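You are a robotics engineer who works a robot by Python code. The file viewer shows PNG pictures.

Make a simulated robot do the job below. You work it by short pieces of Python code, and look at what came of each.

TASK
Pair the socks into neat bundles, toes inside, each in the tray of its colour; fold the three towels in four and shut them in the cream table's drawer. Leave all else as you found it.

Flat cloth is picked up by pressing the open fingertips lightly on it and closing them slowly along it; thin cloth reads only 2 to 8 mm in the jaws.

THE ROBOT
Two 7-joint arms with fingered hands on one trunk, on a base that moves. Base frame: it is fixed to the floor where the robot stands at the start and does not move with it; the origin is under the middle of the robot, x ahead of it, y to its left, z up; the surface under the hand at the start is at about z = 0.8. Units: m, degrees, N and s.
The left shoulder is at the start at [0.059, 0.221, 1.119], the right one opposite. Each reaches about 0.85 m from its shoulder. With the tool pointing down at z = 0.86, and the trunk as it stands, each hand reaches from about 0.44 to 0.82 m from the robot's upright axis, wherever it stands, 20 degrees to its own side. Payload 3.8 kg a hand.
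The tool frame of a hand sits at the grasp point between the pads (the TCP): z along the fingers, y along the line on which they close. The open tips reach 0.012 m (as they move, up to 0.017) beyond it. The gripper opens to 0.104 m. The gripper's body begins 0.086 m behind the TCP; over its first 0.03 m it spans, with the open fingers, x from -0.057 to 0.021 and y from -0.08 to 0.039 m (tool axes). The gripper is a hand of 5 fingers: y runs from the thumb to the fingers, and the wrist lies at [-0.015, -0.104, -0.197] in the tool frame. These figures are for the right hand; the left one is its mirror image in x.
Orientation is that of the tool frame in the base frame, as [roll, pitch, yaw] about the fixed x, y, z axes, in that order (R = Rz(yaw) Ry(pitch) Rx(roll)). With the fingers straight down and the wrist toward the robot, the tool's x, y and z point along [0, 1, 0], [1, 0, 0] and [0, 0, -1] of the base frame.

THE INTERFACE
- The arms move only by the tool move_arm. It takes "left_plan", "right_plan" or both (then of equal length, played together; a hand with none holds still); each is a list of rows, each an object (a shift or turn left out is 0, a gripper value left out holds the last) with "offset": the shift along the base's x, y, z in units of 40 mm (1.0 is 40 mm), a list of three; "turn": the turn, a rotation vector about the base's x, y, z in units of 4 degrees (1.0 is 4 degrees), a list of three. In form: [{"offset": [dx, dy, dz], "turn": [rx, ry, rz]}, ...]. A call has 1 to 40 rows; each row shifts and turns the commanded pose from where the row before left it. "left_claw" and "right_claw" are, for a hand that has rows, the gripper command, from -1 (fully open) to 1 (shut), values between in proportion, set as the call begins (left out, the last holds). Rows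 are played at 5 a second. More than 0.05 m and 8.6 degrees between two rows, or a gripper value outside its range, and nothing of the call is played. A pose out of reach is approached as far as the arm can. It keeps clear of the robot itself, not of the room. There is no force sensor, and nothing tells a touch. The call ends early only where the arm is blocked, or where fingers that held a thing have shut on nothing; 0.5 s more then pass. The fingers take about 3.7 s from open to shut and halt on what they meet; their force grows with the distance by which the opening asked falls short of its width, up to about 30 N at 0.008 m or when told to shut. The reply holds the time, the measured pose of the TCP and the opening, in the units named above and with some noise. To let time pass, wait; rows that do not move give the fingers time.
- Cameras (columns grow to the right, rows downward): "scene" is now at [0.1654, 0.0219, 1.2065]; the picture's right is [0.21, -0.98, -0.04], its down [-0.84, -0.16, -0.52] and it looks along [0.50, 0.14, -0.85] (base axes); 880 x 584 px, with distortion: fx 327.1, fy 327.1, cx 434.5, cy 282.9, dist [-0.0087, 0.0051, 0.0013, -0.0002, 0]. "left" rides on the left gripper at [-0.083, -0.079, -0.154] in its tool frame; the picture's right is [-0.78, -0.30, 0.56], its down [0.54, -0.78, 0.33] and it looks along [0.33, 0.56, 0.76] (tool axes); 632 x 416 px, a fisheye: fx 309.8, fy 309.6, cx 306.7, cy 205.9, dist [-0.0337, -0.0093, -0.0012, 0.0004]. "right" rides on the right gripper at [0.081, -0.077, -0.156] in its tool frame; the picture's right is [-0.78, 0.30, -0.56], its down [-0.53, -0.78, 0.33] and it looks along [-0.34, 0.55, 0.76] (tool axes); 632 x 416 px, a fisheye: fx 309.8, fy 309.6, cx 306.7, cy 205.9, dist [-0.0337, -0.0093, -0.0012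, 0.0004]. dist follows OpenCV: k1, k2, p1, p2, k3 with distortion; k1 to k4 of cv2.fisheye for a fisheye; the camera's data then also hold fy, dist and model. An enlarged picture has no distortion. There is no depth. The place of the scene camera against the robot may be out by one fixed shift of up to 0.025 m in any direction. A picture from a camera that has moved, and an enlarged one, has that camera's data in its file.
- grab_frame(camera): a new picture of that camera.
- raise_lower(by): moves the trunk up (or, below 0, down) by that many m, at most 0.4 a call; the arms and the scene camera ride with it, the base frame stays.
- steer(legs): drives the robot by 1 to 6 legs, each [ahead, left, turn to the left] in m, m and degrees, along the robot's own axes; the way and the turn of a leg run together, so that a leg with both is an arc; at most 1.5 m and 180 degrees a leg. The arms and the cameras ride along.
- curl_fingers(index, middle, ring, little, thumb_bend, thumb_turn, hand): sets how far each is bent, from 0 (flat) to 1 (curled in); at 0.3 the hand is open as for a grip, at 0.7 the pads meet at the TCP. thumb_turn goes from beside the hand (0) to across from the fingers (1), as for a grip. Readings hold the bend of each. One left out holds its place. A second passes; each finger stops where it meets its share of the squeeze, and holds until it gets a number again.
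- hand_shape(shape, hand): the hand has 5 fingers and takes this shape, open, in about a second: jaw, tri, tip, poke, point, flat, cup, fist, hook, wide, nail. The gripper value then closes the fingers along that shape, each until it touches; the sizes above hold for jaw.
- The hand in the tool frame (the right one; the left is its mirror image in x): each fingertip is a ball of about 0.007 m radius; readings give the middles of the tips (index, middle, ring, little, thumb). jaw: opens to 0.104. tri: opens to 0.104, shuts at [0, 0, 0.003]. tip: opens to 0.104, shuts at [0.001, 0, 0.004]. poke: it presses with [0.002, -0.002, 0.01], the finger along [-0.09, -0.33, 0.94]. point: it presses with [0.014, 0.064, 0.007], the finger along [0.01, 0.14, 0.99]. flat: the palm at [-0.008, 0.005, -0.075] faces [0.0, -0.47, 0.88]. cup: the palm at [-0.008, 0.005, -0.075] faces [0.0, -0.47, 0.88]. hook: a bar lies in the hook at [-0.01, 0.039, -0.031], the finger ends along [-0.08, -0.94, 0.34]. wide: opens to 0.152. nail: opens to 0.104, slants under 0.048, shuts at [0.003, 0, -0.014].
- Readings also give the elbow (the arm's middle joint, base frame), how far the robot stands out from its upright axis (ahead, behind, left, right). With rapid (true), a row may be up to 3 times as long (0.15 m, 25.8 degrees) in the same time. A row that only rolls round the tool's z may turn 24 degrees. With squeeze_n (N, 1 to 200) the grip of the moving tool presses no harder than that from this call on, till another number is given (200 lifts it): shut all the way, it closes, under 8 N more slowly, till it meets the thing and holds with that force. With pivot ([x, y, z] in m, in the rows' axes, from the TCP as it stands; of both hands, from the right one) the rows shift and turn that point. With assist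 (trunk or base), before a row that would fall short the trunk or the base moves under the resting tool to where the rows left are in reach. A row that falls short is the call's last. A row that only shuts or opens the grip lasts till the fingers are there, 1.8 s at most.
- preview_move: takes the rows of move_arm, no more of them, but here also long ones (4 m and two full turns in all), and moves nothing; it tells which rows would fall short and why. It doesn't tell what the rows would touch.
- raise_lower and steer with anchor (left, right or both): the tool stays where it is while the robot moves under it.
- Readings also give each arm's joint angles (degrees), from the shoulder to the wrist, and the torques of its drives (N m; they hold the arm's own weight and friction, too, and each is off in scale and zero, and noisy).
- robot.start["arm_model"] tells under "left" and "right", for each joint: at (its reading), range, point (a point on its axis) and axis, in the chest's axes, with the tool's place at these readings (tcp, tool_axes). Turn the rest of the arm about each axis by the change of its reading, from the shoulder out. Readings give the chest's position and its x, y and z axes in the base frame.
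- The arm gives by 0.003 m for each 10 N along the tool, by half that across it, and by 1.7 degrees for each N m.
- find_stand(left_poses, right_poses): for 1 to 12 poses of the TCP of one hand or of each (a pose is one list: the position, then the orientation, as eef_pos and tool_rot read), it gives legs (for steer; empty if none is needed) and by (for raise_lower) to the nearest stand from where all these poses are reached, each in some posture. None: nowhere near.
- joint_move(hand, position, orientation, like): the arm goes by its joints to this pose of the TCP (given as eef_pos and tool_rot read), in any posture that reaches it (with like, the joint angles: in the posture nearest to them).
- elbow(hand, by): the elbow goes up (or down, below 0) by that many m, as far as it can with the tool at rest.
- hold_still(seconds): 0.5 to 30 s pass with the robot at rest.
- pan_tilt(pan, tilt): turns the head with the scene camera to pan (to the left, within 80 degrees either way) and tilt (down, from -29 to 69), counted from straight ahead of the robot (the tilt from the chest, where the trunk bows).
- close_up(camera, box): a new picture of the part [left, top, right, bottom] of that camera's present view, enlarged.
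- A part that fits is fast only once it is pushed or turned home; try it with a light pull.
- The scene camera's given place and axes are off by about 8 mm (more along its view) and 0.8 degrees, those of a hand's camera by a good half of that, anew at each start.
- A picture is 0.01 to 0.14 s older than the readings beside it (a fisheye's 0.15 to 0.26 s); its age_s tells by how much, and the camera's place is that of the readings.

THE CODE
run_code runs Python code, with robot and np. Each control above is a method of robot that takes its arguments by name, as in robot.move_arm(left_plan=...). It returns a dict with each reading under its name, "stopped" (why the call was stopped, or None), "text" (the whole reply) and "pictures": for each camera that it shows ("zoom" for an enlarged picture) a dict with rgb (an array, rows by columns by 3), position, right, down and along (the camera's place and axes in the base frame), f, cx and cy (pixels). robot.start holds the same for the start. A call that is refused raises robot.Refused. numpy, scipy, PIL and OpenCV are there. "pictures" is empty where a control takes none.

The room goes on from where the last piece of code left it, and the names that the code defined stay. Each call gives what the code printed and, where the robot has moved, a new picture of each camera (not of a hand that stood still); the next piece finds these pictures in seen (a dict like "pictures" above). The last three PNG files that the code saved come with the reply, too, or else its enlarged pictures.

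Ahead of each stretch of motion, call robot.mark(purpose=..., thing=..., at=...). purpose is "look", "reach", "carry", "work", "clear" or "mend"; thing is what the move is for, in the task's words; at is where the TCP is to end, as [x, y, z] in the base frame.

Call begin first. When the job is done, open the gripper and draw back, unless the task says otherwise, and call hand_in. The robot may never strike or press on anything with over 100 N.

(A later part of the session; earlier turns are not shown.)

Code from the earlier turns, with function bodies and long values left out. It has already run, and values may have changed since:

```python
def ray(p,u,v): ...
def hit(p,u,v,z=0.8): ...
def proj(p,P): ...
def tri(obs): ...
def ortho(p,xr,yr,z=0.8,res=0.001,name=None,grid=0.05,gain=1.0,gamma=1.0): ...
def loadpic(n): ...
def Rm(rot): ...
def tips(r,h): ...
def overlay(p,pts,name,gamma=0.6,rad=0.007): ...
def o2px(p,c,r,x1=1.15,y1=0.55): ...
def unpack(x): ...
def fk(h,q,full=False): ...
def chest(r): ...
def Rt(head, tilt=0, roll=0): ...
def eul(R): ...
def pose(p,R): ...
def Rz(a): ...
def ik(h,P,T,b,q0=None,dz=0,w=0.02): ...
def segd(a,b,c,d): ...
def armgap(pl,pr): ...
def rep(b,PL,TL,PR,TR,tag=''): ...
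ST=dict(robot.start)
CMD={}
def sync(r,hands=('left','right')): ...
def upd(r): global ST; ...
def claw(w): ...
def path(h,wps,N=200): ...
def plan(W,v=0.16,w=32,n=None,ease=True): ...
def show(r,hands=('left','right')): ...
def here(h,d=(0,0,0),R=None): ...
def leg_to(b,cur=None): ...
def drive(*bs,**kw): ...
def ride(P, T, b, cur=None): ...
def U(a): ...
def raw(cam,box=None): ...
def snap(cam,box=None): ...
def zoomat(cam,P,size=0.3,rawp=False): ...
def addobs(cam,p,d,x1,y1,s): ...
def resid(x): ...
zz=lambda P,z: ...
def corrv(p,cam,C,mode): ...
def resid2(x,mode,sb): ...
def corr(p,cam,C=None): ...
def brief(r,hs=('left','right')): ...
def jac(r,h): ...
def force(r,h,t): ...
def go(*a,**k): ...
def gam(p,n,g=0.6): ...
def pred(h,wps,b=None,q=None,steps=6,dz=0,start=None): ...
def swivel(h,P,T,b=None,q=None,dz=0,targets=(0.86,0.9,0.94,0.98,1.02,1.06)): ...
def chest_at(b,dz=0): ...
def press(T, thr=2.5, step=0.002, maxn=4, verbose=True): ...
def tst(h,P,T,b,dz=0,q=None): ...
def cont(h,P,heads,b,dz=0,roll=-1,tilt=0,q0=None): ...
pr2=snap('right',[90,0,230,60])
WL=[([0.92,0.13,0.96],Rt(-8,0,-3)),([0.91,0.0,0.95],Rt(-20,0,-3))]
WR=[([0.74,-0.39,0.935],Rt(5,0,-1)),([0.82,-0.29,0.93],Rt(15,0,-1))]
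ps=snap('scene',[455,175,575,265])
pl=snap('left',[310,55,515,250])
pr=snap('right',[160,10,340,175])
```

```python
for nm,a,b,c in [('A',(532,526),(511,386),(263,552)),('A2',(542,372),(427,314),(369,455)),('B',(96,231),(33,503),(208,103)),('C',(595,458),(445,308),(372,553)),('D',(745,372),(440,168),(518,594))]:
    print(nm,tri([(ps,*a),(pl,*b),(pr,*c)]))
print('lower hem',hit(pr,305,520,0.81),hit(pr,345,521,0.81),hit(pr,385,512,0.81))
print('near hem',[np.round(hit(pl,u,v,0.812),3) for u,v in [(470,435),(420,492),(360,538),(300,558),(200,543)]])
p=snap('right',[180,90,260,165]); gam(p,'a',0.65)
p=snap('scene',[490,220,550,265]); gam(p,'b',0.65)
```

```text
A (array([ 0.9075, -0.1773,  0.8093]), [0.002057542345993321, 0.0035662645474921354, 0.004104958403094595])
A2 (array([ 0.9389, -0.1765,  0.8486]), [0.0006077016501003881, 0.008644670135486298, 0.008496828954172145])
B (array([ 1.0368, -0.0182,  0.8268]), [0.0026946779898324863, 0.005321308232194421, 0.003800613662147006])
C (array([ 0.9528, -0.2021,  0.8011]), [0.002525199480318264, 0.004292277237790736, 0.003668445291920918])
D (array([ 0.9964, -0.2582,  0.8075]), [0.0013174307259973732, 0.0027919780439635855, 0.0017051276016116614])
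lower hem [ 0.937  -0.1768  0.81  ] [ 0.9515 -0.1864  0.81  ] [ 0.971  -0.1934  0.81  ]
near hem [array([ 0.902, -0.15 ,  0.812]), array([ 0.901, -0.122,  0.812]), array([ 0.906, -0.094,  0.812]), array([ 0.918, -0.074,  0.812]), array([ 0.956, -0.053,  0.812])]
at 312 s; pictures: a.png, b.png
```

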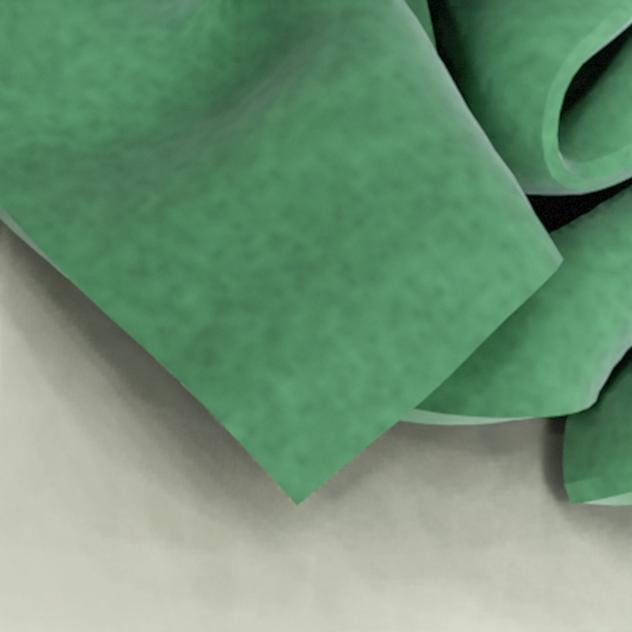

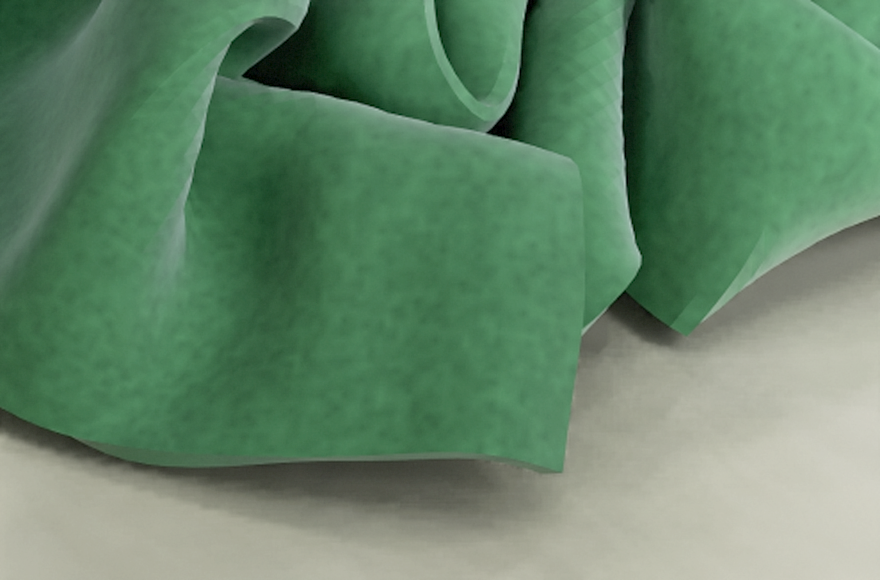

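```python
pr3=snap('right',[180,90,260,165]); ps3=snap('scene',[490,220,550,265])
print('A2',tri([(ps3,579,160),(pr3,562,260)]))
print('A',tri([(ps3,563,470),(pr3,298,504)]))
print('E',tri([(ps,365,328),(pr,280,301)]))
print('F',tri([(ps3,487,118),(pr3,565,183)]), tri([(ps,490,348),(pl,330,335),(pr,372,420)]))
print('hump top',tri([(ps,425,193),(pl,215,290),(pr,410,255)]))
print('ridge top',tri([(ps,565,240),(pl,290,232),(pr,480,395)]))
print('ridge foot',tri([(ps3,640,262),(pr3,592,405)]))
pl3=snap('left',[405,115,485,190]); gam(pl3,'a',0.65)
```

```text
A2 (array([ 0.9556, -0.1784,  0.8394]), [0.0028552412767000983, 0.002855241276700189])
A (array([ 0.9105, -0.1786,  0.8078]), [0.0021513896100637643, 0.0021513896100639044])
E (array([ 0.9638, -0.1183,  0.8487]), [0.004247098643590224, 0.004247098643590034])
F (array([ 0.9787, -0.166 ,  0.8289]), [0.002491018574127262, 0.002491018574127238]) (array([ 0.9741, -0.1625,  0.8292]), [0.0022018276400342994, 0.008338991530960313, 0.006829292512736423])
hump top (array([ 0.9947, -0.1358,  0.8804]), [0.001588642862153261, 0.00472618098533618, 0.00622815221832167])
ridge top (array([ 1.007 , -0.1855,  0.8534]), [0.002517773197621054, 0.006693437264444667, 0.005458672177182684])
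ridge foot (array([ 0.9665, -0.1946,  0.809 ]), [0.0031381432385838666, 0.003138143238584105])
at 312 s; pictures: a.png
```

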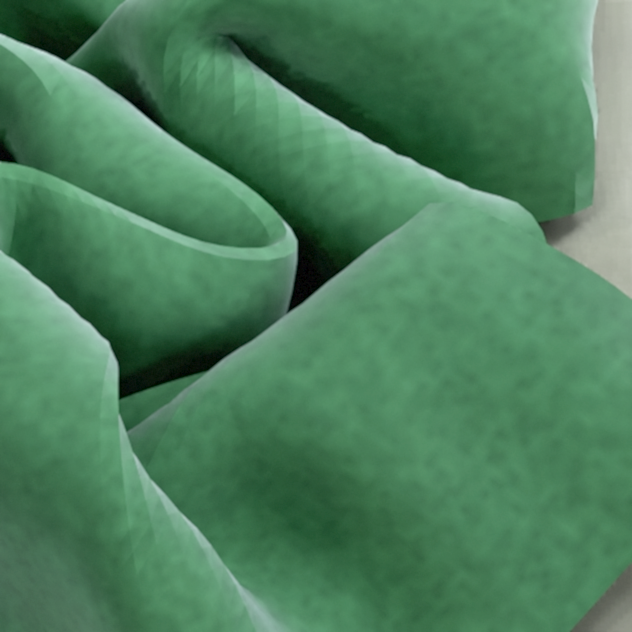

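```python
print('A2',tri([(ps3,579,160),(pr3,562,260),(pl3,435,203)]))
b=(0.20,-0.14,10)
P,T=CMD['right']
print(ride(P,T,ST['robot x, y, heading'],b)[0], ride(P,T,b)[0])
tst('right',[0.94,-0.162,0.83],Rt(-8,0,0),b,0,np.array(ST['right_joint angles']))
tst('right',[0.94,-0.162,0.83],Rt(0,0,0),b,0,np.array(ST['right_joint angles']))
robot.mark(purpose="reach",thing="green towel",at=[0.85,-0.15,0.93])
r=drive(b)
pr=snap('right'); gam(pr,'a',0.7)
```

```text
A2 (array([ 0.9552, -0.1769,  0.8373]), [0.00290824831763855, 0.004342155169517935, 0.004623833810301359])
[ 0.8504 -0.1406  0.93  ] [ 0.7356 -0.4169  0.93  ]
right [ 0.94  -0.162  0.83 ] e 0.0 q [ 66.   2. -40.  33.  10. -58.  44.] elb [ 0.539 -0.3    1.071]
right [ 0.94  -0.162  0.83 ] e 0.0 q [ 64.   4. -37.  36.  14. -56.  33.] elb [ 0.537 -0.311  1.063]
t 314.2 stopped None base [0.2023, -0.1436, 10.0] chest [0.1999, -0.145, 1.1985]
  left [0.824, 0.1586, 0.9501] err mm [0. 0. 0.] deg [0. 0. 0.] w 0.0499 elb [0.3989, 0.272, 1.094] q [67.6, 36.5, -56.1, 78.4, 47.3, -64.3, 27.4]
     tq [16.75, 1.66, 6.95, 3.75, -0.22, 0.59, 0.11] bend [0.51, 0.51, 0.51, 0.51, 0.51, 1.0] tipz [0.9474 0.9481 0.9523 0.9639 0.9457]
  right [0.8494, -0.1431, 0.9301] err mm [0. 0. 0.] deg [0. 0. 0.] w 0.0484 elb [0.5122, -0.3919, 1.0221] q [52.5, 18.3, -30.9, 78.7, 37.3, -74.5, -0.3]
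     tq [17.79, 0.64, 4.72, 7.52, -0.15, 0.67, -0.14] bend [0.5, 0.51, 0.51, 0.51, 0.53, 1.0] tipz [0.9266 0.9261 0.9299 0.9429 0.9266]
at 314 s; pictures: scene, right, left, a.png
```

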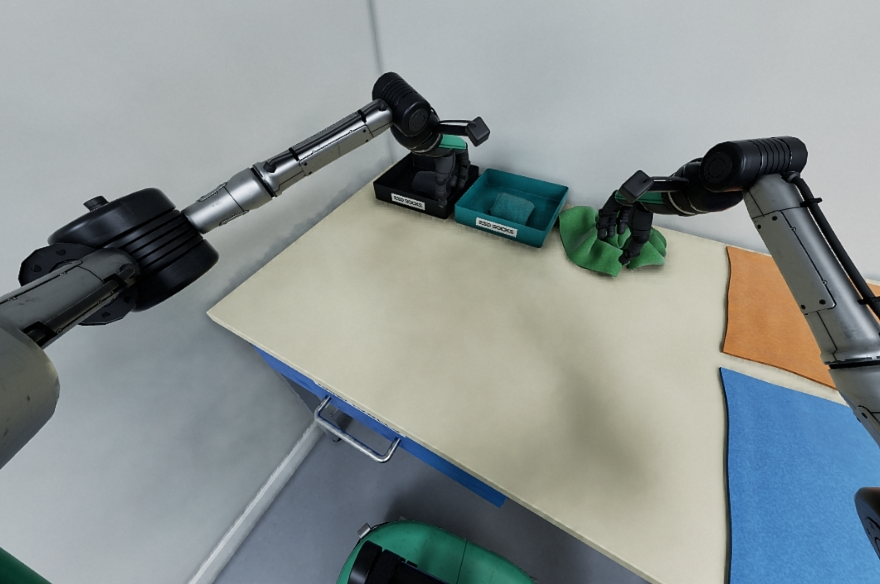

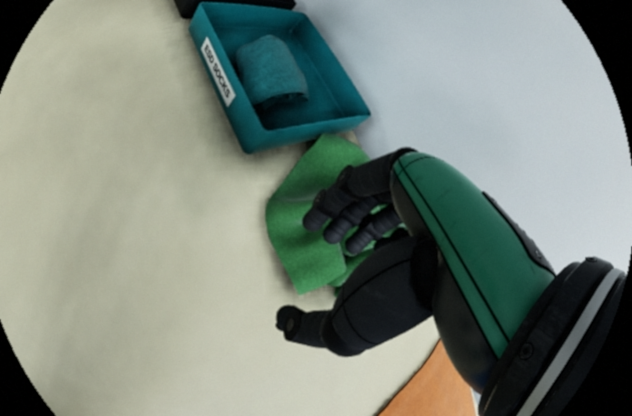

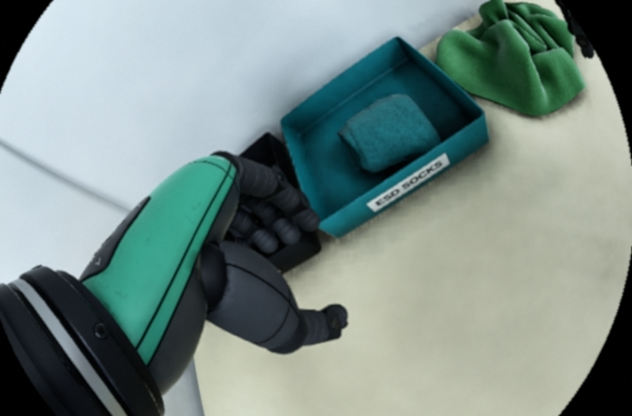

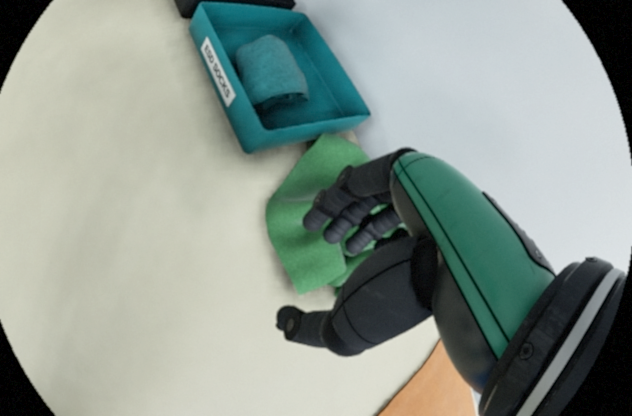

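```python
robot.mark(purpose="reach",thing="green towel",at=[0.935,-0.163,0.866])
r=robot.pan_tilt(pan=-8,tilt=42); upd(r)
r=go(R=[([0.905,-0.157,0.905],Rt(8,0,-1)),([0.935,-0.163,0.866],Rt(-5,0,-1))],v=0.12)
pr=snap('right',[230,150,400,340]); gam(pr,'a',0.6)
pl=snap('left',[480,0,620,130]); gam(pl,'b',0.6)
ps=zoomat('scene',[0.95,-0.16,0.85],80); gam(ps,'c',0.6)
print(np.round(tips(r,'right'),4))
```

```text
t 317.7 stopped None base [0.2023, -0.1436, 10.0] chest [0.1999, -0.1445, 1.1985]
  right [0.935, -0.1629, 0.8658] err mm [ 0.   0.1 -0.2] deg [-0.1 -0.2  0.2] w 0.0484 elb [0.533, -0.3191, 1.0538] q [61.8, 4.9, -33.5, 46.0, 7.2, -64.7, 38.6]
     tq [20.75, -1.31, 2.6, 8.02, -0.53, 0.46, -0.15] bend [0.5, 0.51, 0.51, 0.51, 0.53, 1.0] tipz [0.8625 0.8619 0.8657 0.8787 0.8622]
[[ 0.9672 -0.1598  0.8625]
 [ 0.9657 -0.1762  0.8619]
 [ 0.9643 -0.1937  0.8657]
 [ 0.9661 -0.2071  0.8787]
 [ 0.9019 -0.1598  0.8622]]
at 318 s; pictures: scene, right, a.png, b.png, c.png
```

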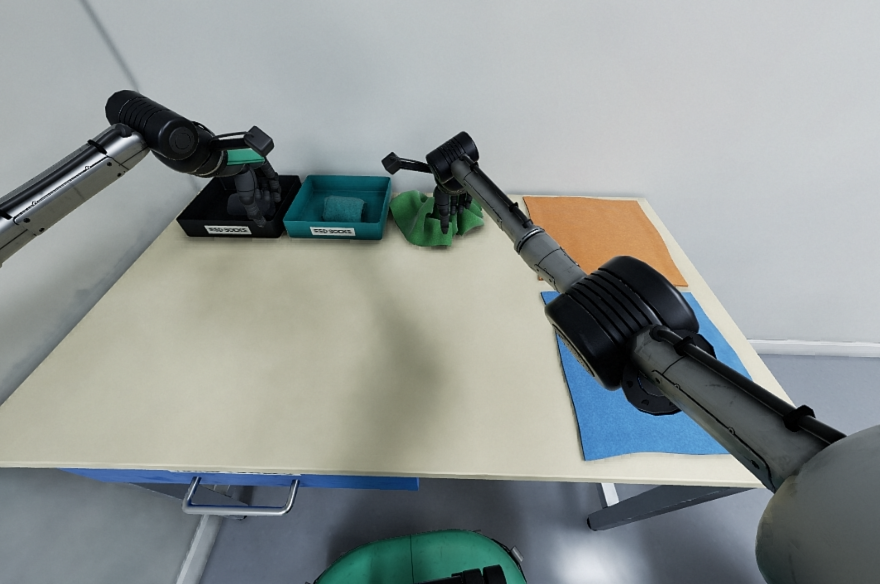

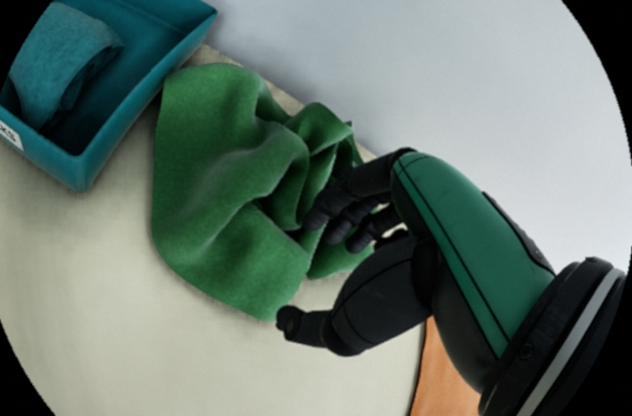

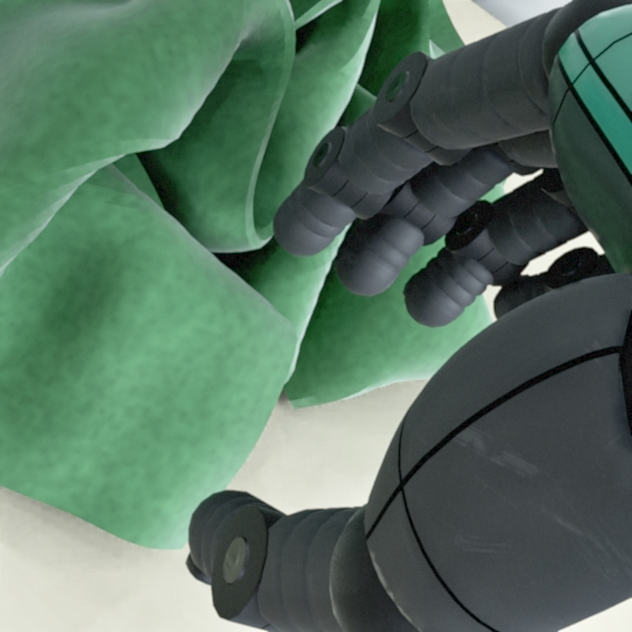

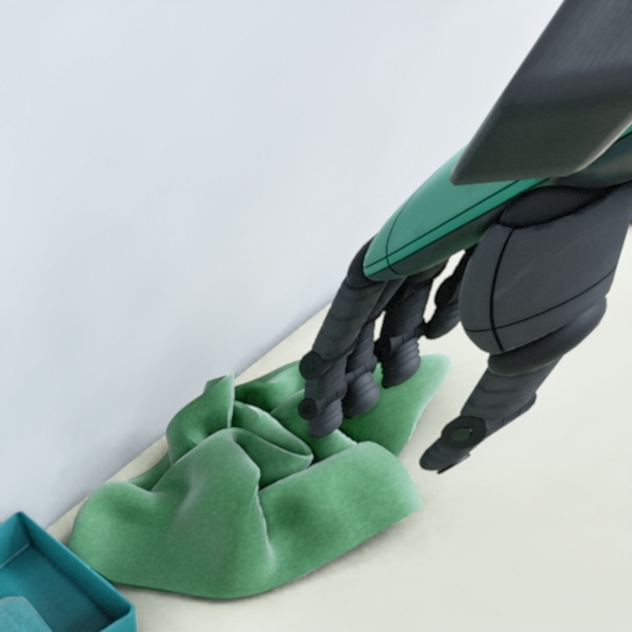

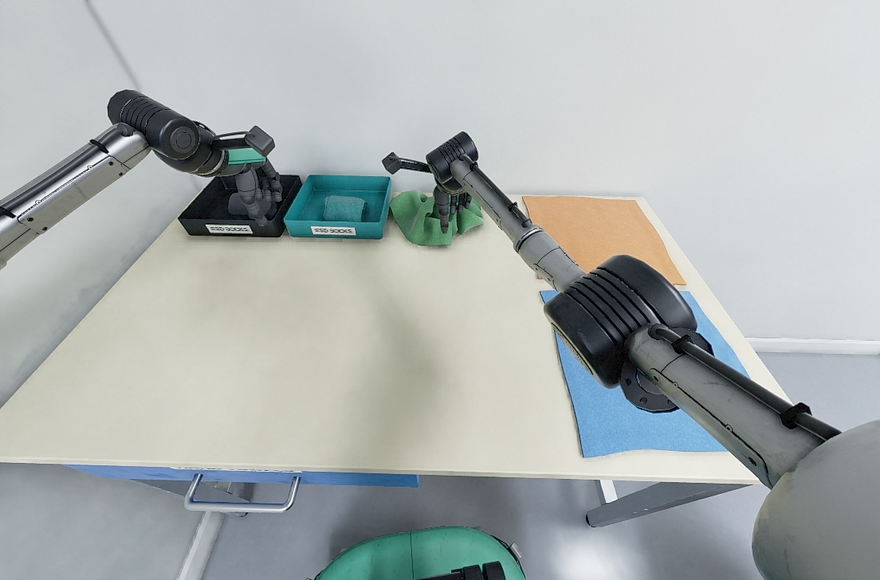

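```python
print('A2',tri([(pr,292,322),(pl3,435,203),(ps3,579,160),(pr3,562,260)]))
print('A2',tri([(pr,292,322),(pl,372,441)]))
print('E',tri([(pr,112,163),(pl,260,492)]))
print('F',tri([(pr,255,248),(pl,311,460)]))
T=tips(ST,'right')
for dz in (0,0.02,0.04):
    print(dz,[np.round(proj(pr,t-[0,0,dz])) for t in T],[np.round(proj(pl,t-[0,0,dz])) for t in T[:2]])
```

```text
A2 (array([ 0.9564, -0.1771,  0.8367]), [0.0013337339703721786, 0.005011708462015309, 0.0029913682646809767, 0.003945838209627764])
A2 (array([ 0.9609, -0.1848,  0.8262]), [0.0025852550458252553, 0.0025852550458253993])
E (array([ 0.9688, -0.1235,  0.8375]), [0.0033066906386578663, 0.003306690638657762])
F (array([ 0.984 , -0.1743,  0.8137]), [0.00043201834672809784, 0.00043201834672802004])
0 [array([[303., 222.]]), array([[359., 262.]]), array([[428., 296.]]), array([[514., 299.]]), array([[226., 530.]])] [array([[331., 414.]]), array([[366., 393.]])]
0.02 [array([[254., 249.]]), array([[307., 285.]]), array([[372., 316.]]), array([[451., 320.]]), array([[173., 537.]])] [array([[320., 444.]]), array([[353., 426.]])]
0.04 [array([[210., 272.]]), array([[261., 306.]]), array([[323., 335.]]), array([[397., 338.]]), array([[129., 542.]])] [array([[311., 472.]]), array([[341., 455.]])]
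at 318 s; pictures: none, as the robot has not moved
```

```python
robot.mark(purpose="reach",thing="green towel",at=[0.928,-0.159,0.828])
R0=Rt(-5,0,-1)
r=go(R=[([0.940,-0.160,0.85],R0),([0.939,-0.160,0.830],R0),([0.926,-0.159,0.827],R0)],v=0.05)
pr=snap('right',[230,150,400,340]); gam(pr,'a',0.6)
pl=snap('left',[480,0,620,130]); gam(pl,'b',0.6)
```

```text
t 319.8 stopped None base [0.2023, -0.1436, 10.0] chest [0.2002, -0.1444, 1.1986]
  right [0.9261, -0.1583, 0.8264] err mm [ 0.1  0.7 -0.6] deg [-0.1 -0.2  0.2] w 0.0505 elb [0.5251, -0.315, 1.0408] q [59.0, 3.9, -34.2, 43.8, 5.3, -60.5, 40.7]
     tq [20.04, -1.6, 2.46, 7.7, -0.5, 0.37, -0.18] bend [0.51, 0.51, 0.51, 0.51, 0.51, 1.0] tipz [0.8233 0.8225 0.8263 0.8393 0.8228]
at 320 s; pictures: scene, right, a.png, b.png
```

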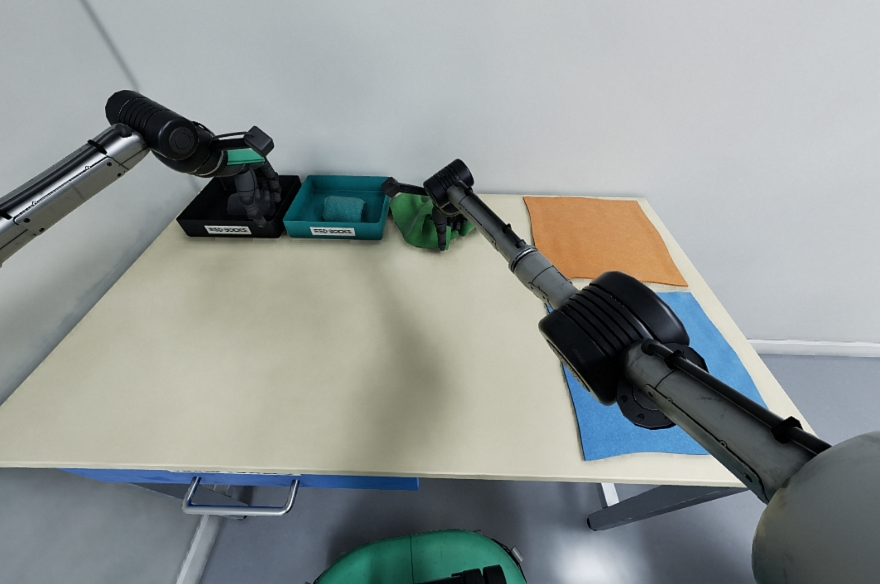

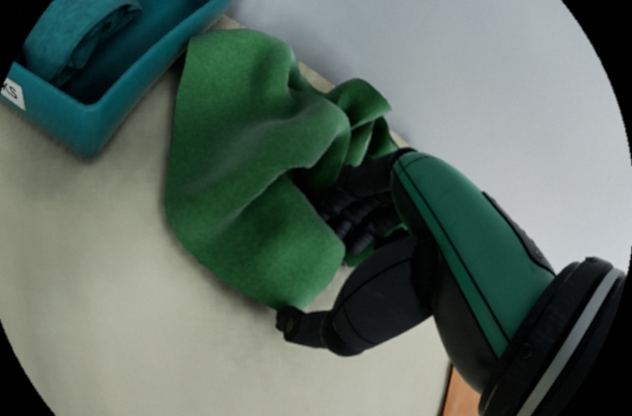

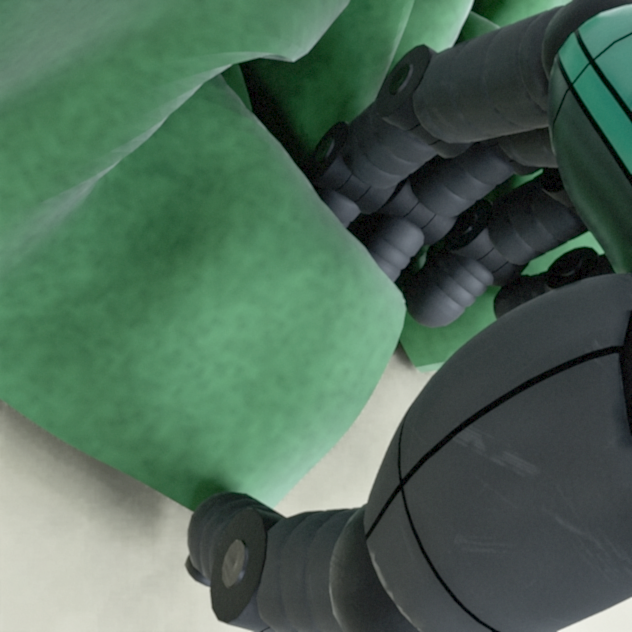

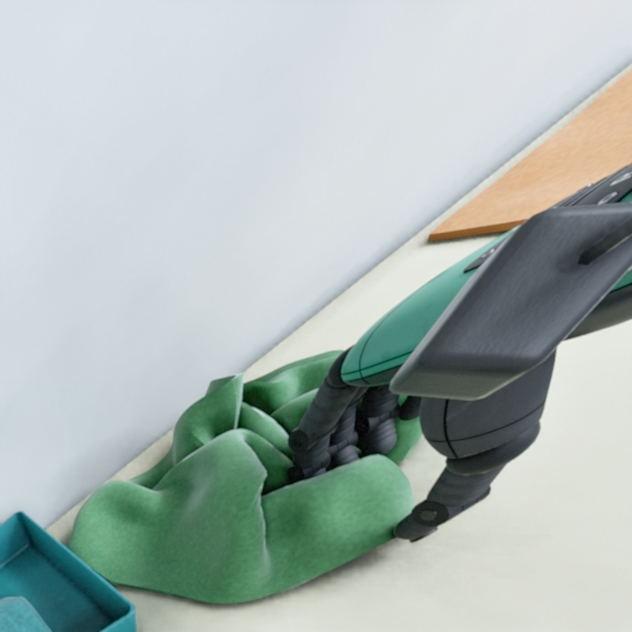

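```python
robot.mark(purpose="reach",thing="green towel",at=[0.926,-0.159,0.831])
r=go(R=[([0.925,-0.159,0.831],R0)],rw=0.0,n=11,quiet=True); brief(r,['right'])
pr=snap('right',[230,150,400,340]); gam(pr,'a',0.6)
robot.mark(purpose="work",thing="green towel",at=[0.89,-0.155,0.90])
r=go(R=[([0.915,-0.158,0.865],R0),([0.89,-0.155,0.90],R0)],v=0.1,quiet=True); brief(r,['right'])
pr=snap('right',[180,100,420,360]); gam(pr,'b',0.6)
pl=snap('left',[460,0,632,170]); gam(pl,'c',0.6)
```

```text
r cmdz 0.8310 z 0.8302 rot [-0.1 -0.1  0.2] w 0.0 tq [20.1, -1.47, 2.44, 7.91, -0.64, 0.42, -0.17] tipz [0.0049, 0.0035, 0.0001, -0.0122, 0.0028]
r cmdz 0.9000 z 0.8999 rot [-0.1 -0.2  0.2] w 0.0 tq [18.96, -0.84, 3.36, 7.85, -0.63, 0.37, -0.16] tipz [0.0049, 0.0035, 0.0001, -0.0122, 0.0028]
at 326 s; pictures: scene, right, a.png, b.png, c.png
```

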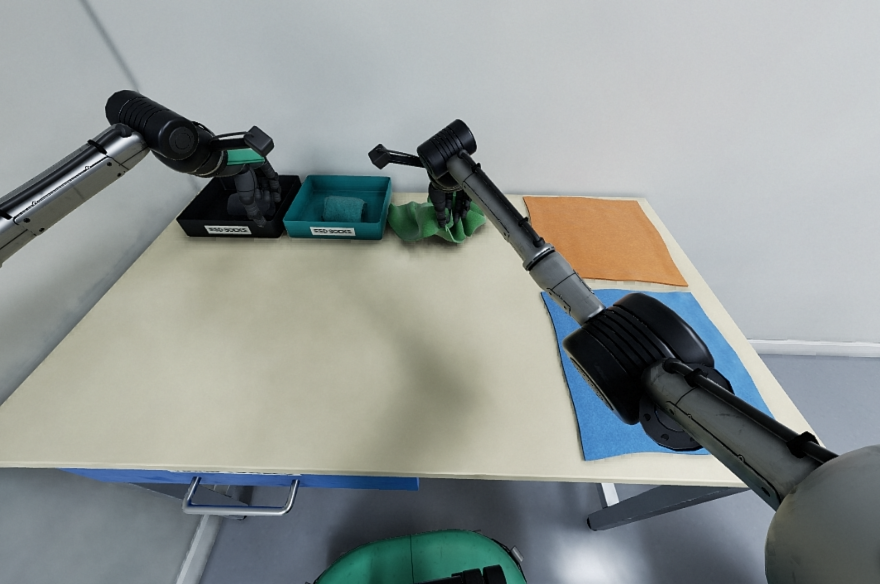

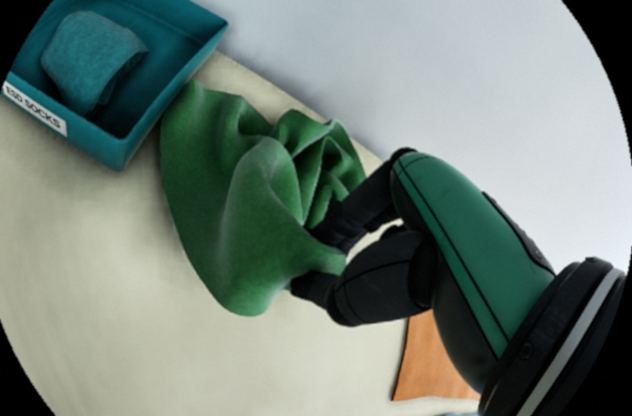

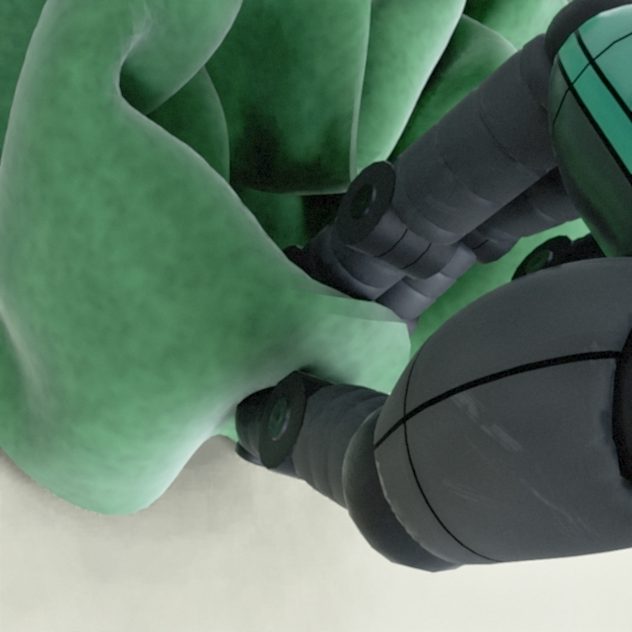

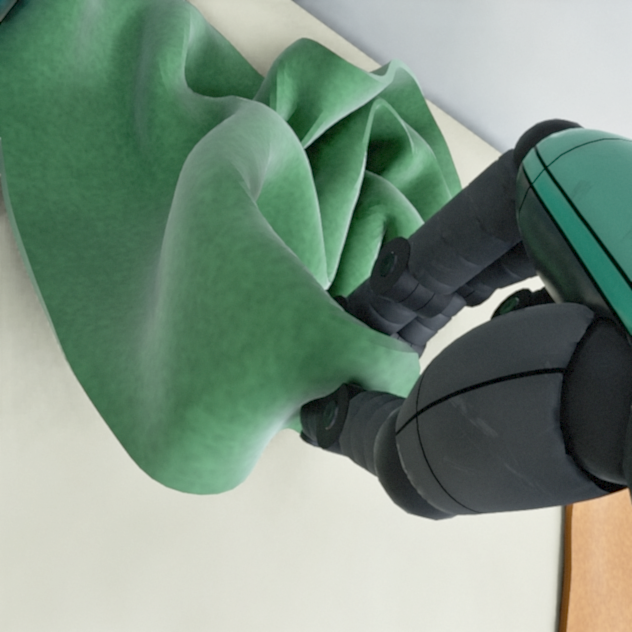

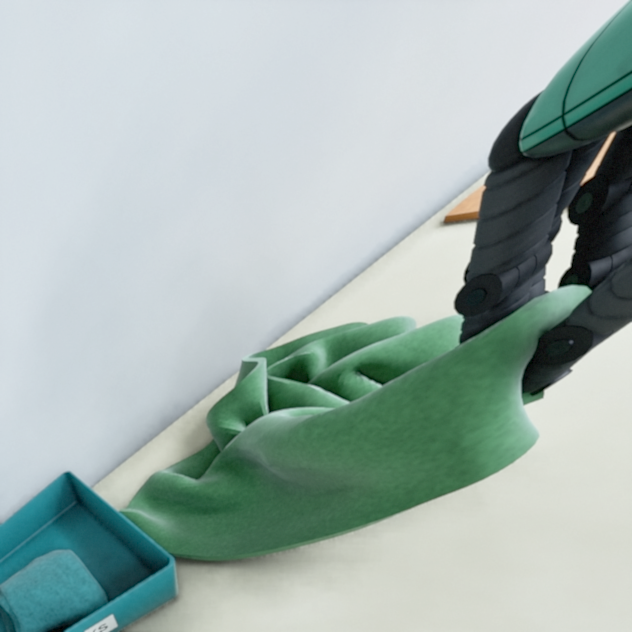

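```python
WR=[([0.85,-0.16,0.99],Rt(-3,0,-8)),([0.81,-0.17,1.10],Rt(0,0,-25)),([0.79,-0.17,1.19],Rt(3,0,-42))]
pred('right',WR)
robot.mark(purpose="work",thing="green towel",at=[0.79,-0.17,1.19])
r=go(R=WR,v=0.16)
pl=snap('left'); gam(pl,'c',0.6)
```

```text
right [ 0.85 -0.16  0.99] err 0.0 q [ 52.  14. -32.  90.   5. -90.  41.] elbow [ 0.509 -0.369  1.015] minz 1.015
right [ 0.81 -0.17  1.1 ] err 0.0 q [ 51.  19. -32. 112.   0. -94.  41.] elbow [ 0.507 -0.399  1.017] minz 1.013
right [ 0.79 -0.17  1.19] err 0.0 q [ 53.  23. -32. 123.  -5. -89.  40.] elbow [ 0.513 -0.413  1.029] minz 1.019
t 329.1 stopped None base [0.2023, -0.1436, 10.0] chest [0.2002, -0.1444, 1.1986]
  right [0.79, -0.1702, 1.1902] err mm [ 0.  -0.2  0.2] deg [-0.2 -0.1 -0.2] w 0.0 elb [0.5161, -0.4219, 1.038] q [55.0, 24.9, -34.1, 122.8, -3.7, -89.7, 42.5]
     tq [14.84, 0.64, 5.12, 5.14, -1.16, 0.9, -0.09] bend [0.68, 0.7, 0.71, 0.72, 0.7, 1.0] tipz [1.1898 1.1893 1.1896 1.2005 1.1829]
at 329 s; pictures: scene, right, c.png
```

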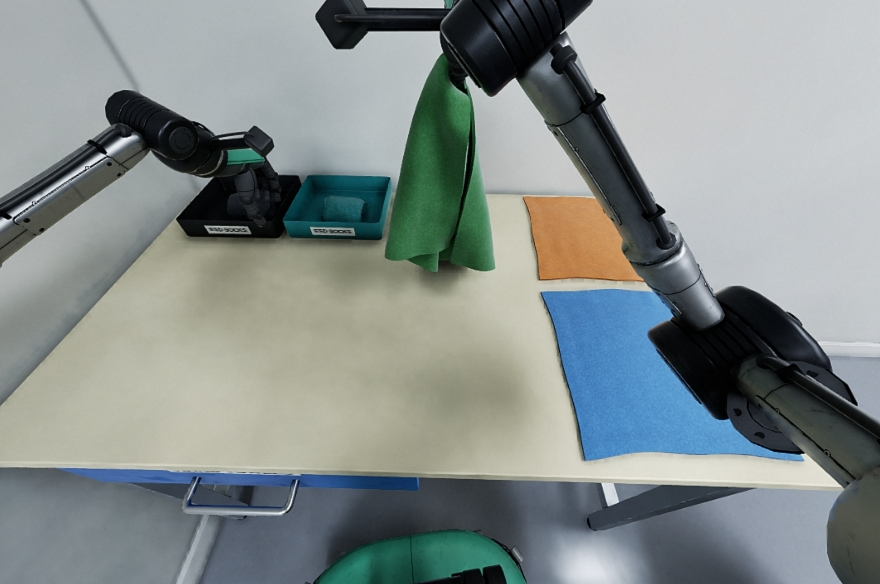

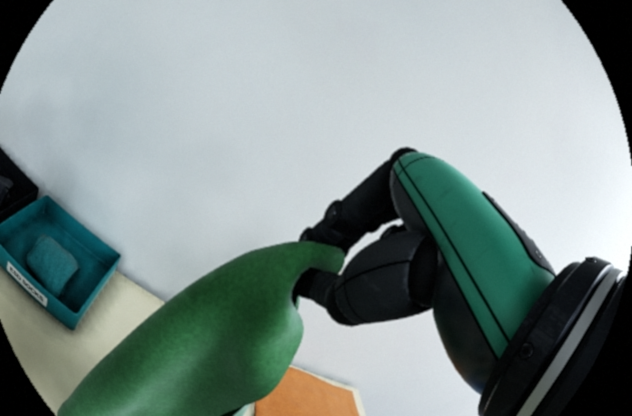

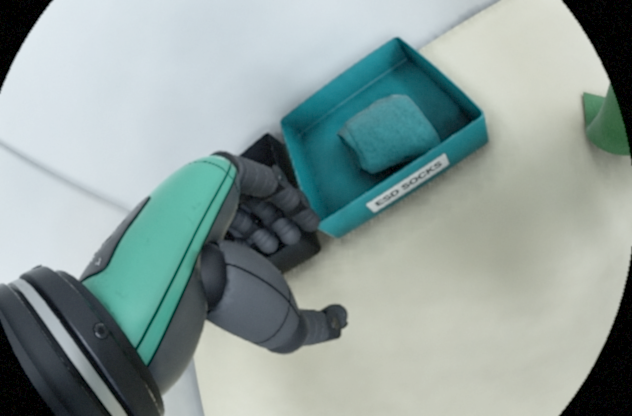

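```python
ps=snap('scene',[290,40,610,300]); gam(ps,'a',0.65)
pl=snap('left',[520,20,632,200]); gam(pl,'b',0.6)
pr=snap('right',[0,240,330,416]); gam(pr,'c',0.6)
```

```text
at 333 s; pictures: a.png, b.png, c.png
```

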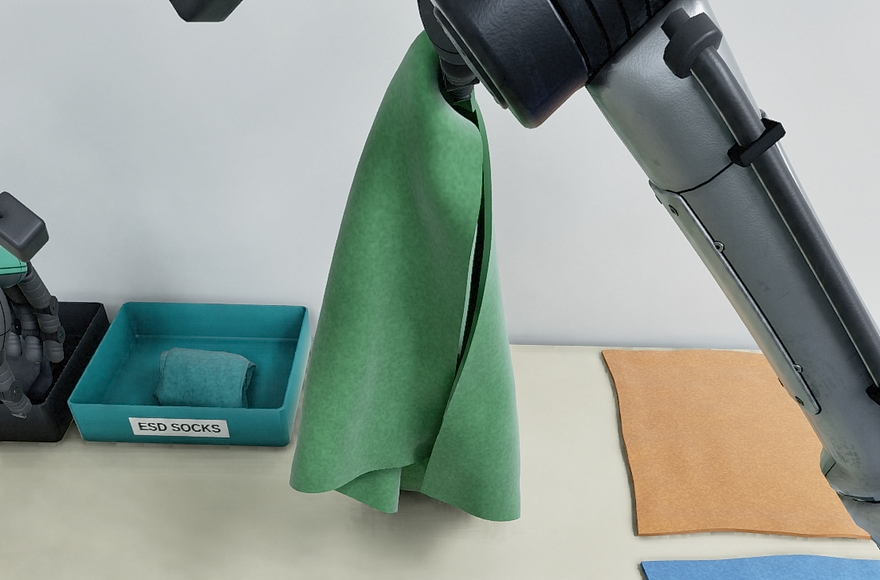

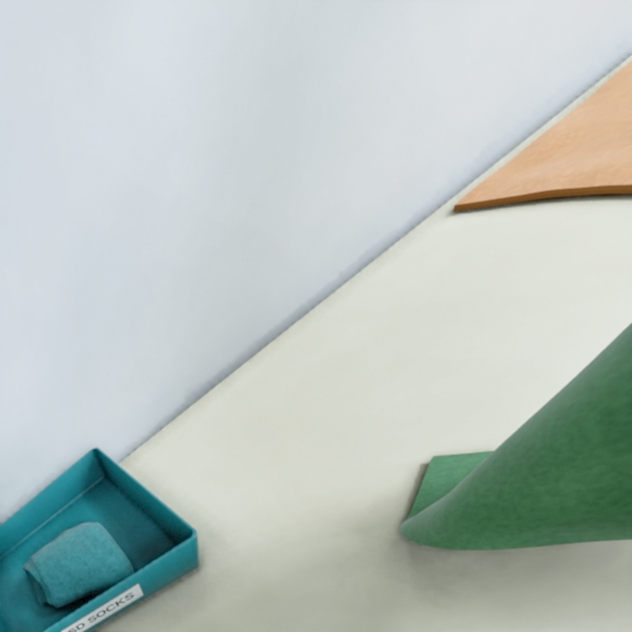

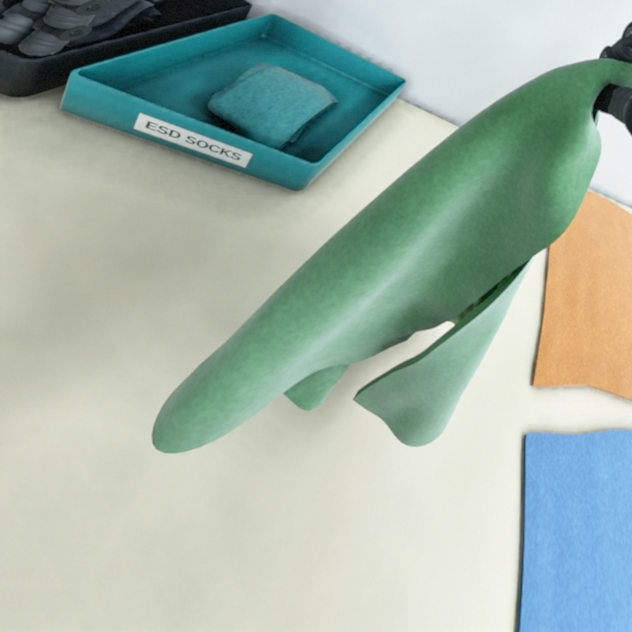

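```python
print('left lobe',tri([(ps,292,487),(pl,402,530),(pr,155,440)]))
print('R corner',tri([(ps,421,490),(pr,354,400)]))
print('R lobe',tri([(ps,510,520),(pr,420,446)]))
print('low',tri([(ps,395,512),(pr,308,410)]))
for z in (0.807,0.85,0.9): 
    P=hit(pl,432,457,z); print(z,P,proj(ps,P),proj(pr,P))
pl2=snap('left',[590,60,632,170]); gam(pl2,'a',0.6)
pl3=snap('left',[560,60,632,260]); gam(pl3,'b',0.6)
ps2=snap('scene',[380,200,500,280]); gam(ps2,'c',0.55)
```

```text
left lobe (array([ 0.7789, -0.0578,  0.8904]), [0.00636435402855129, 0.04965951973206271, 0.04847069360736673])
R corner (array([ 0.7436, -0.1569,  0.9223]), [0.0006261602474126719, 0.0006261602474126212])
R lobe (array([ 0.7387, -0.2226,  0.8957]), [0.004684229904582858, 0.0046842299045827375])
low (array([ 0.7459, -0.137 ,  0.8955]), [0.0008338683032514117, 0.0008338683032513693])
0.807 [ 0.904  -0.1641  0.807 ] [[428.3632 463.0747]] [[411.5072 250.4144]]
0.85 [ 0.8813 -0.1288  0.85  ] [[392.3527 443.9129]] [[388.4641 238.9651]]
0.9 [ 0.855  -0.0876  0.9   ] [[343.8793 418.1192]] [[353.335  221.5106]]
at 333 s; pictures: a.png, b.png, c.png
```

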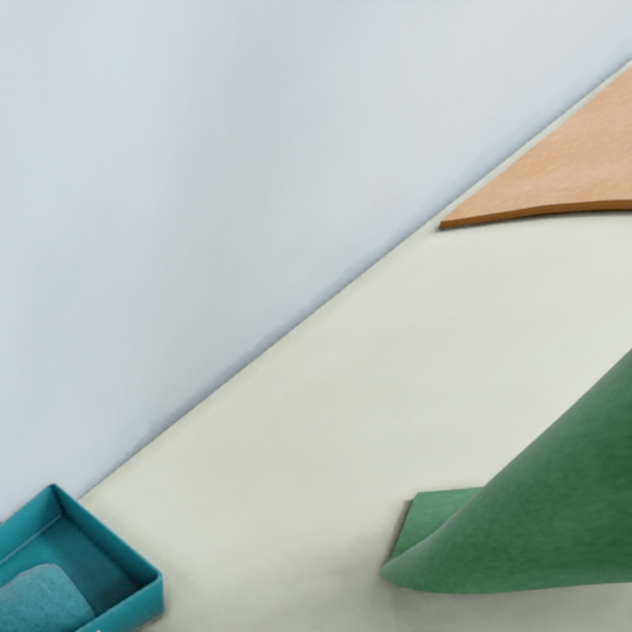

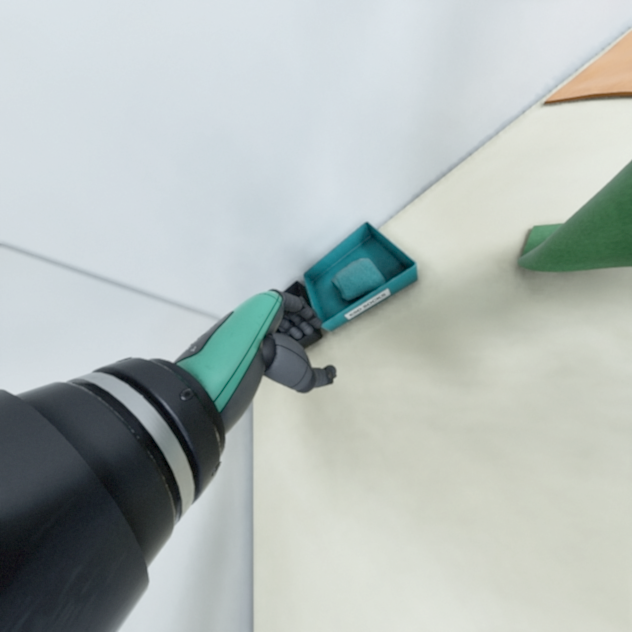

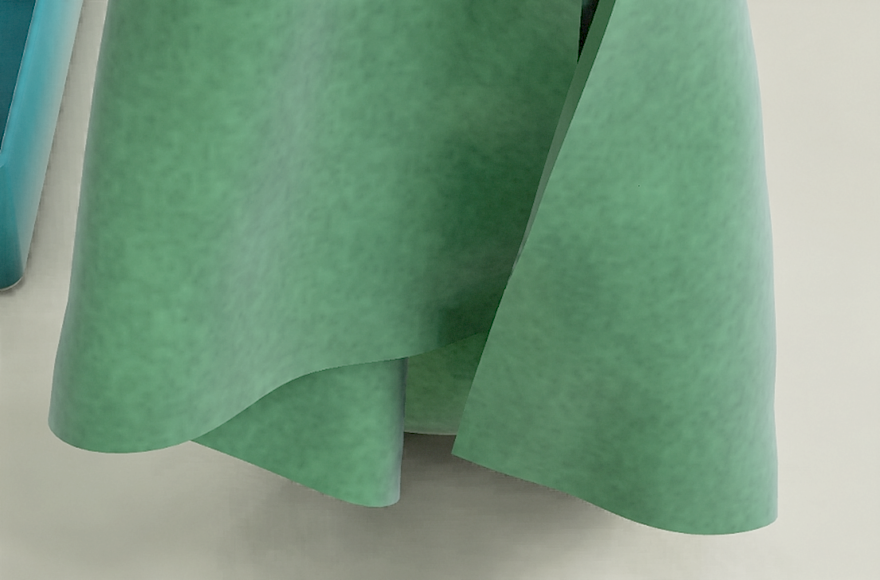

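```python
WL=[([0.77,0.10,0.98],Rt(12,-35,0)),([0.71,0.02,1.0],Rt(22,-70,0))]
WR=[([0.79,-0.17,1.23],Rt(3,0,-44)),([0.79,-0.17,1.265],Rt(3,0,-47))]
pred('left',WL); pred('right',WR)
robot.mark(purpose="reach",thing="green towel",at=[0.71,0.02,1.0])
r=go(L=WL,R=WR,v=0.14,w=40,lw=0.05)
r=robot.hold_still(seconds=1.0); upd(r)
ps=snap('scene',[290,0,610,280]); gam(ps,'a',0.65)
pl=snap('left'); gam(pl,'b',0.6)
pr=snap('right',[0,240,330,416]); gam(pr,'c',0.6)
```

```text
left [0.77 0.1  0.98] err 0.0 q [ 52.  46. -43.  95.  64. -55.  47.] elbow [0.337 0.304 1.064] minz 1.064
left [0.71 0.02 1.  ] err 0.0 q [ 21.  46. -28. 117.  51. -29.  77.] elbow [0.247 0.294 0.999] minz 0.999
right [ 0.79 -0.17  1.23] err 0.0 q [ 60.  23. -33. 121.  -2. -91.  40.] elbow [ 0.53  -0.413  1.056] minz 1.040
right [ 0.79  -0.17   1.265] err 0.0 q [ 64.  22. -32. 120.  -2. -92.  39.] elbow [ 0.539 -0.407  1.072] minz 1.059
t 336.7 stopped None base [0.2023, -0.1436, 10.0] chest [0.2001, -0.1445, 1.199]
  left [0.7103, 0.0204, 1.0] err mm [0.3 0.4 0. ] deg [ 0.1 -0.  -0.2] w 0.0499 elb [0.2481, 0.2971, 1.0029] q [21.9, 47.4, -28.8, 116.4, 51.0, -28.0, 77.1]
     tq [10.36, 5.61, 6.17, 5.59, 0.17, 0.99, 0.01] bend [0.51, 0.51, 0.51, 0.51, 0.51, 1.0] tipz [1.0038 0.9885 0.9757 0.9651 0.9993]
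  right [0.79, -0.1701, 1.265] err mm [ 0.  -0.1  0. ] deg [ 0.  -0.1 -0.3] w 0.0 elb [0.539, -0.4071, 1.0728] q [64.0, 22.4, -32.6, 120.3, -2.3, -91.7, 39.4]
     tq [15.48, 0.35, 5.2, 4.28, -0.95, 0.77, -0.15] bend [0.68, 0.7, 0.71, 0.72, 0.7, 1.0] tipz [1.2653 1.2646 1.2643 1.2746 1.2573]
at 338 s; pictures: scene, right, left, a.png, b.png, c.png
```

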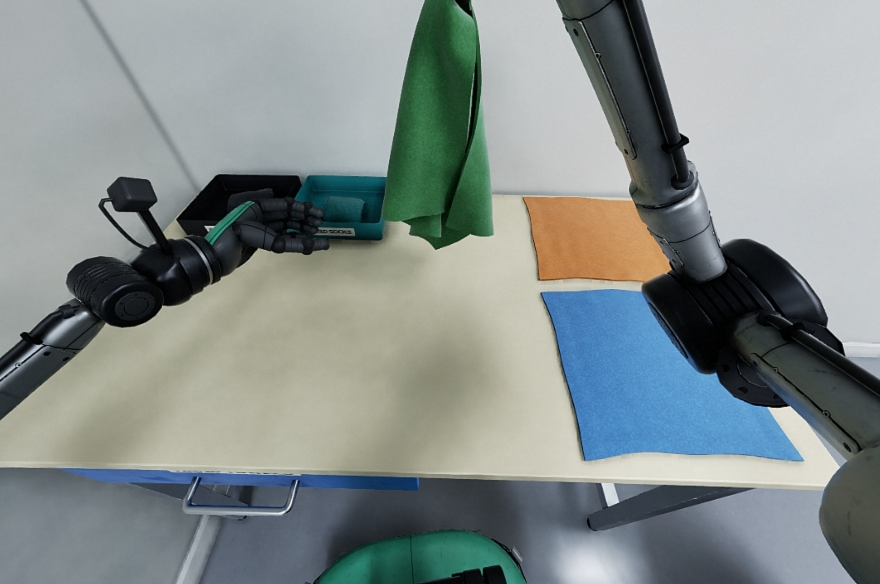

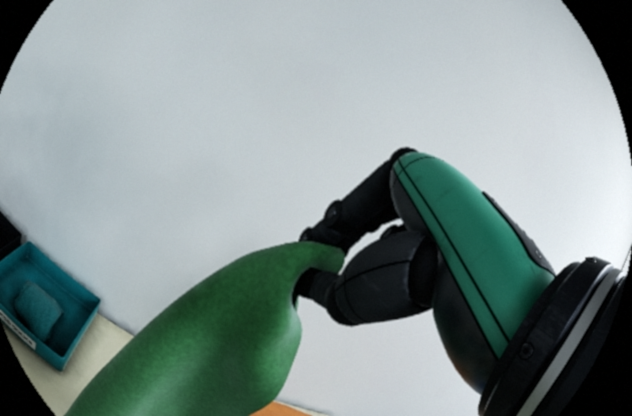

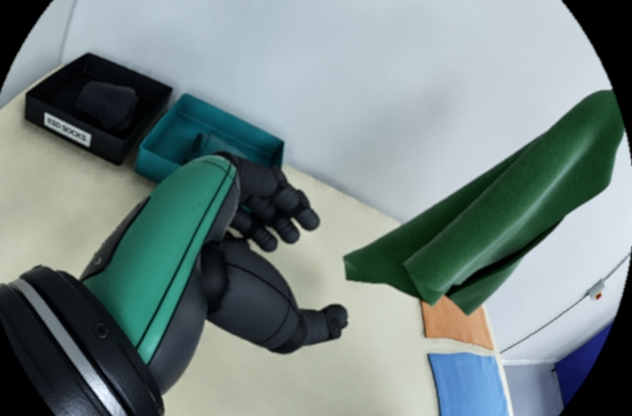

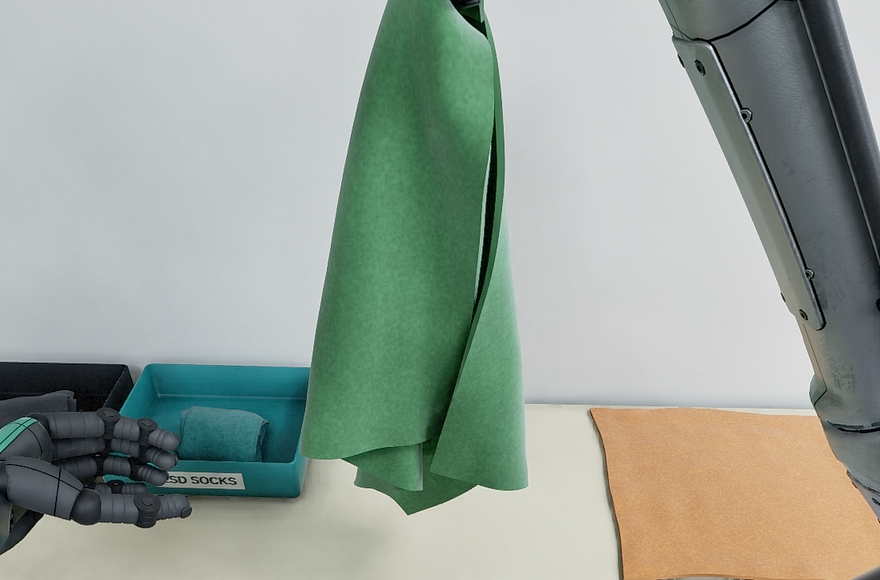

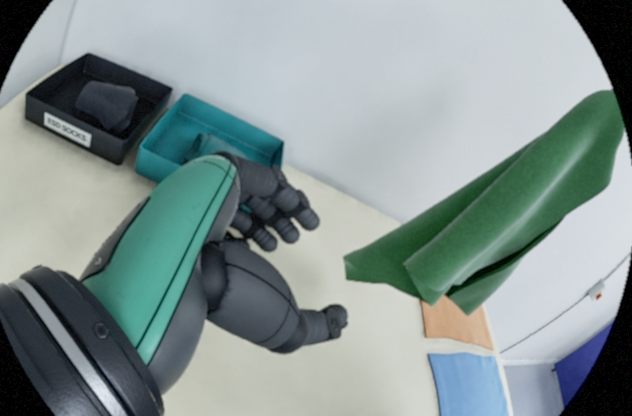

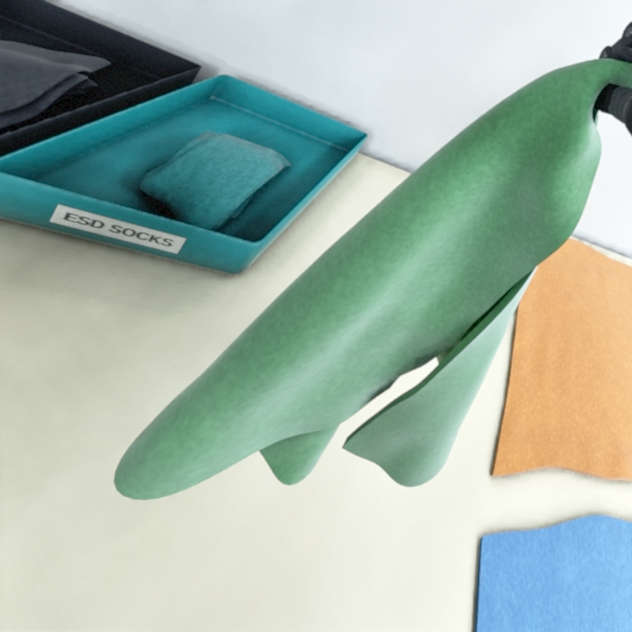

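```python
pl=snap('left',[335,190,545,335]); gam(pl,'a',0.5)
pl2=snap('left',[520,70,632,250]); gam(pl2,'b',0.5)
ps=snap('scene',[375,150,525,260]); gam(ps,'c',0.55)
```

```text
at 338 s; pictures: a.png, b.png, c.png
```

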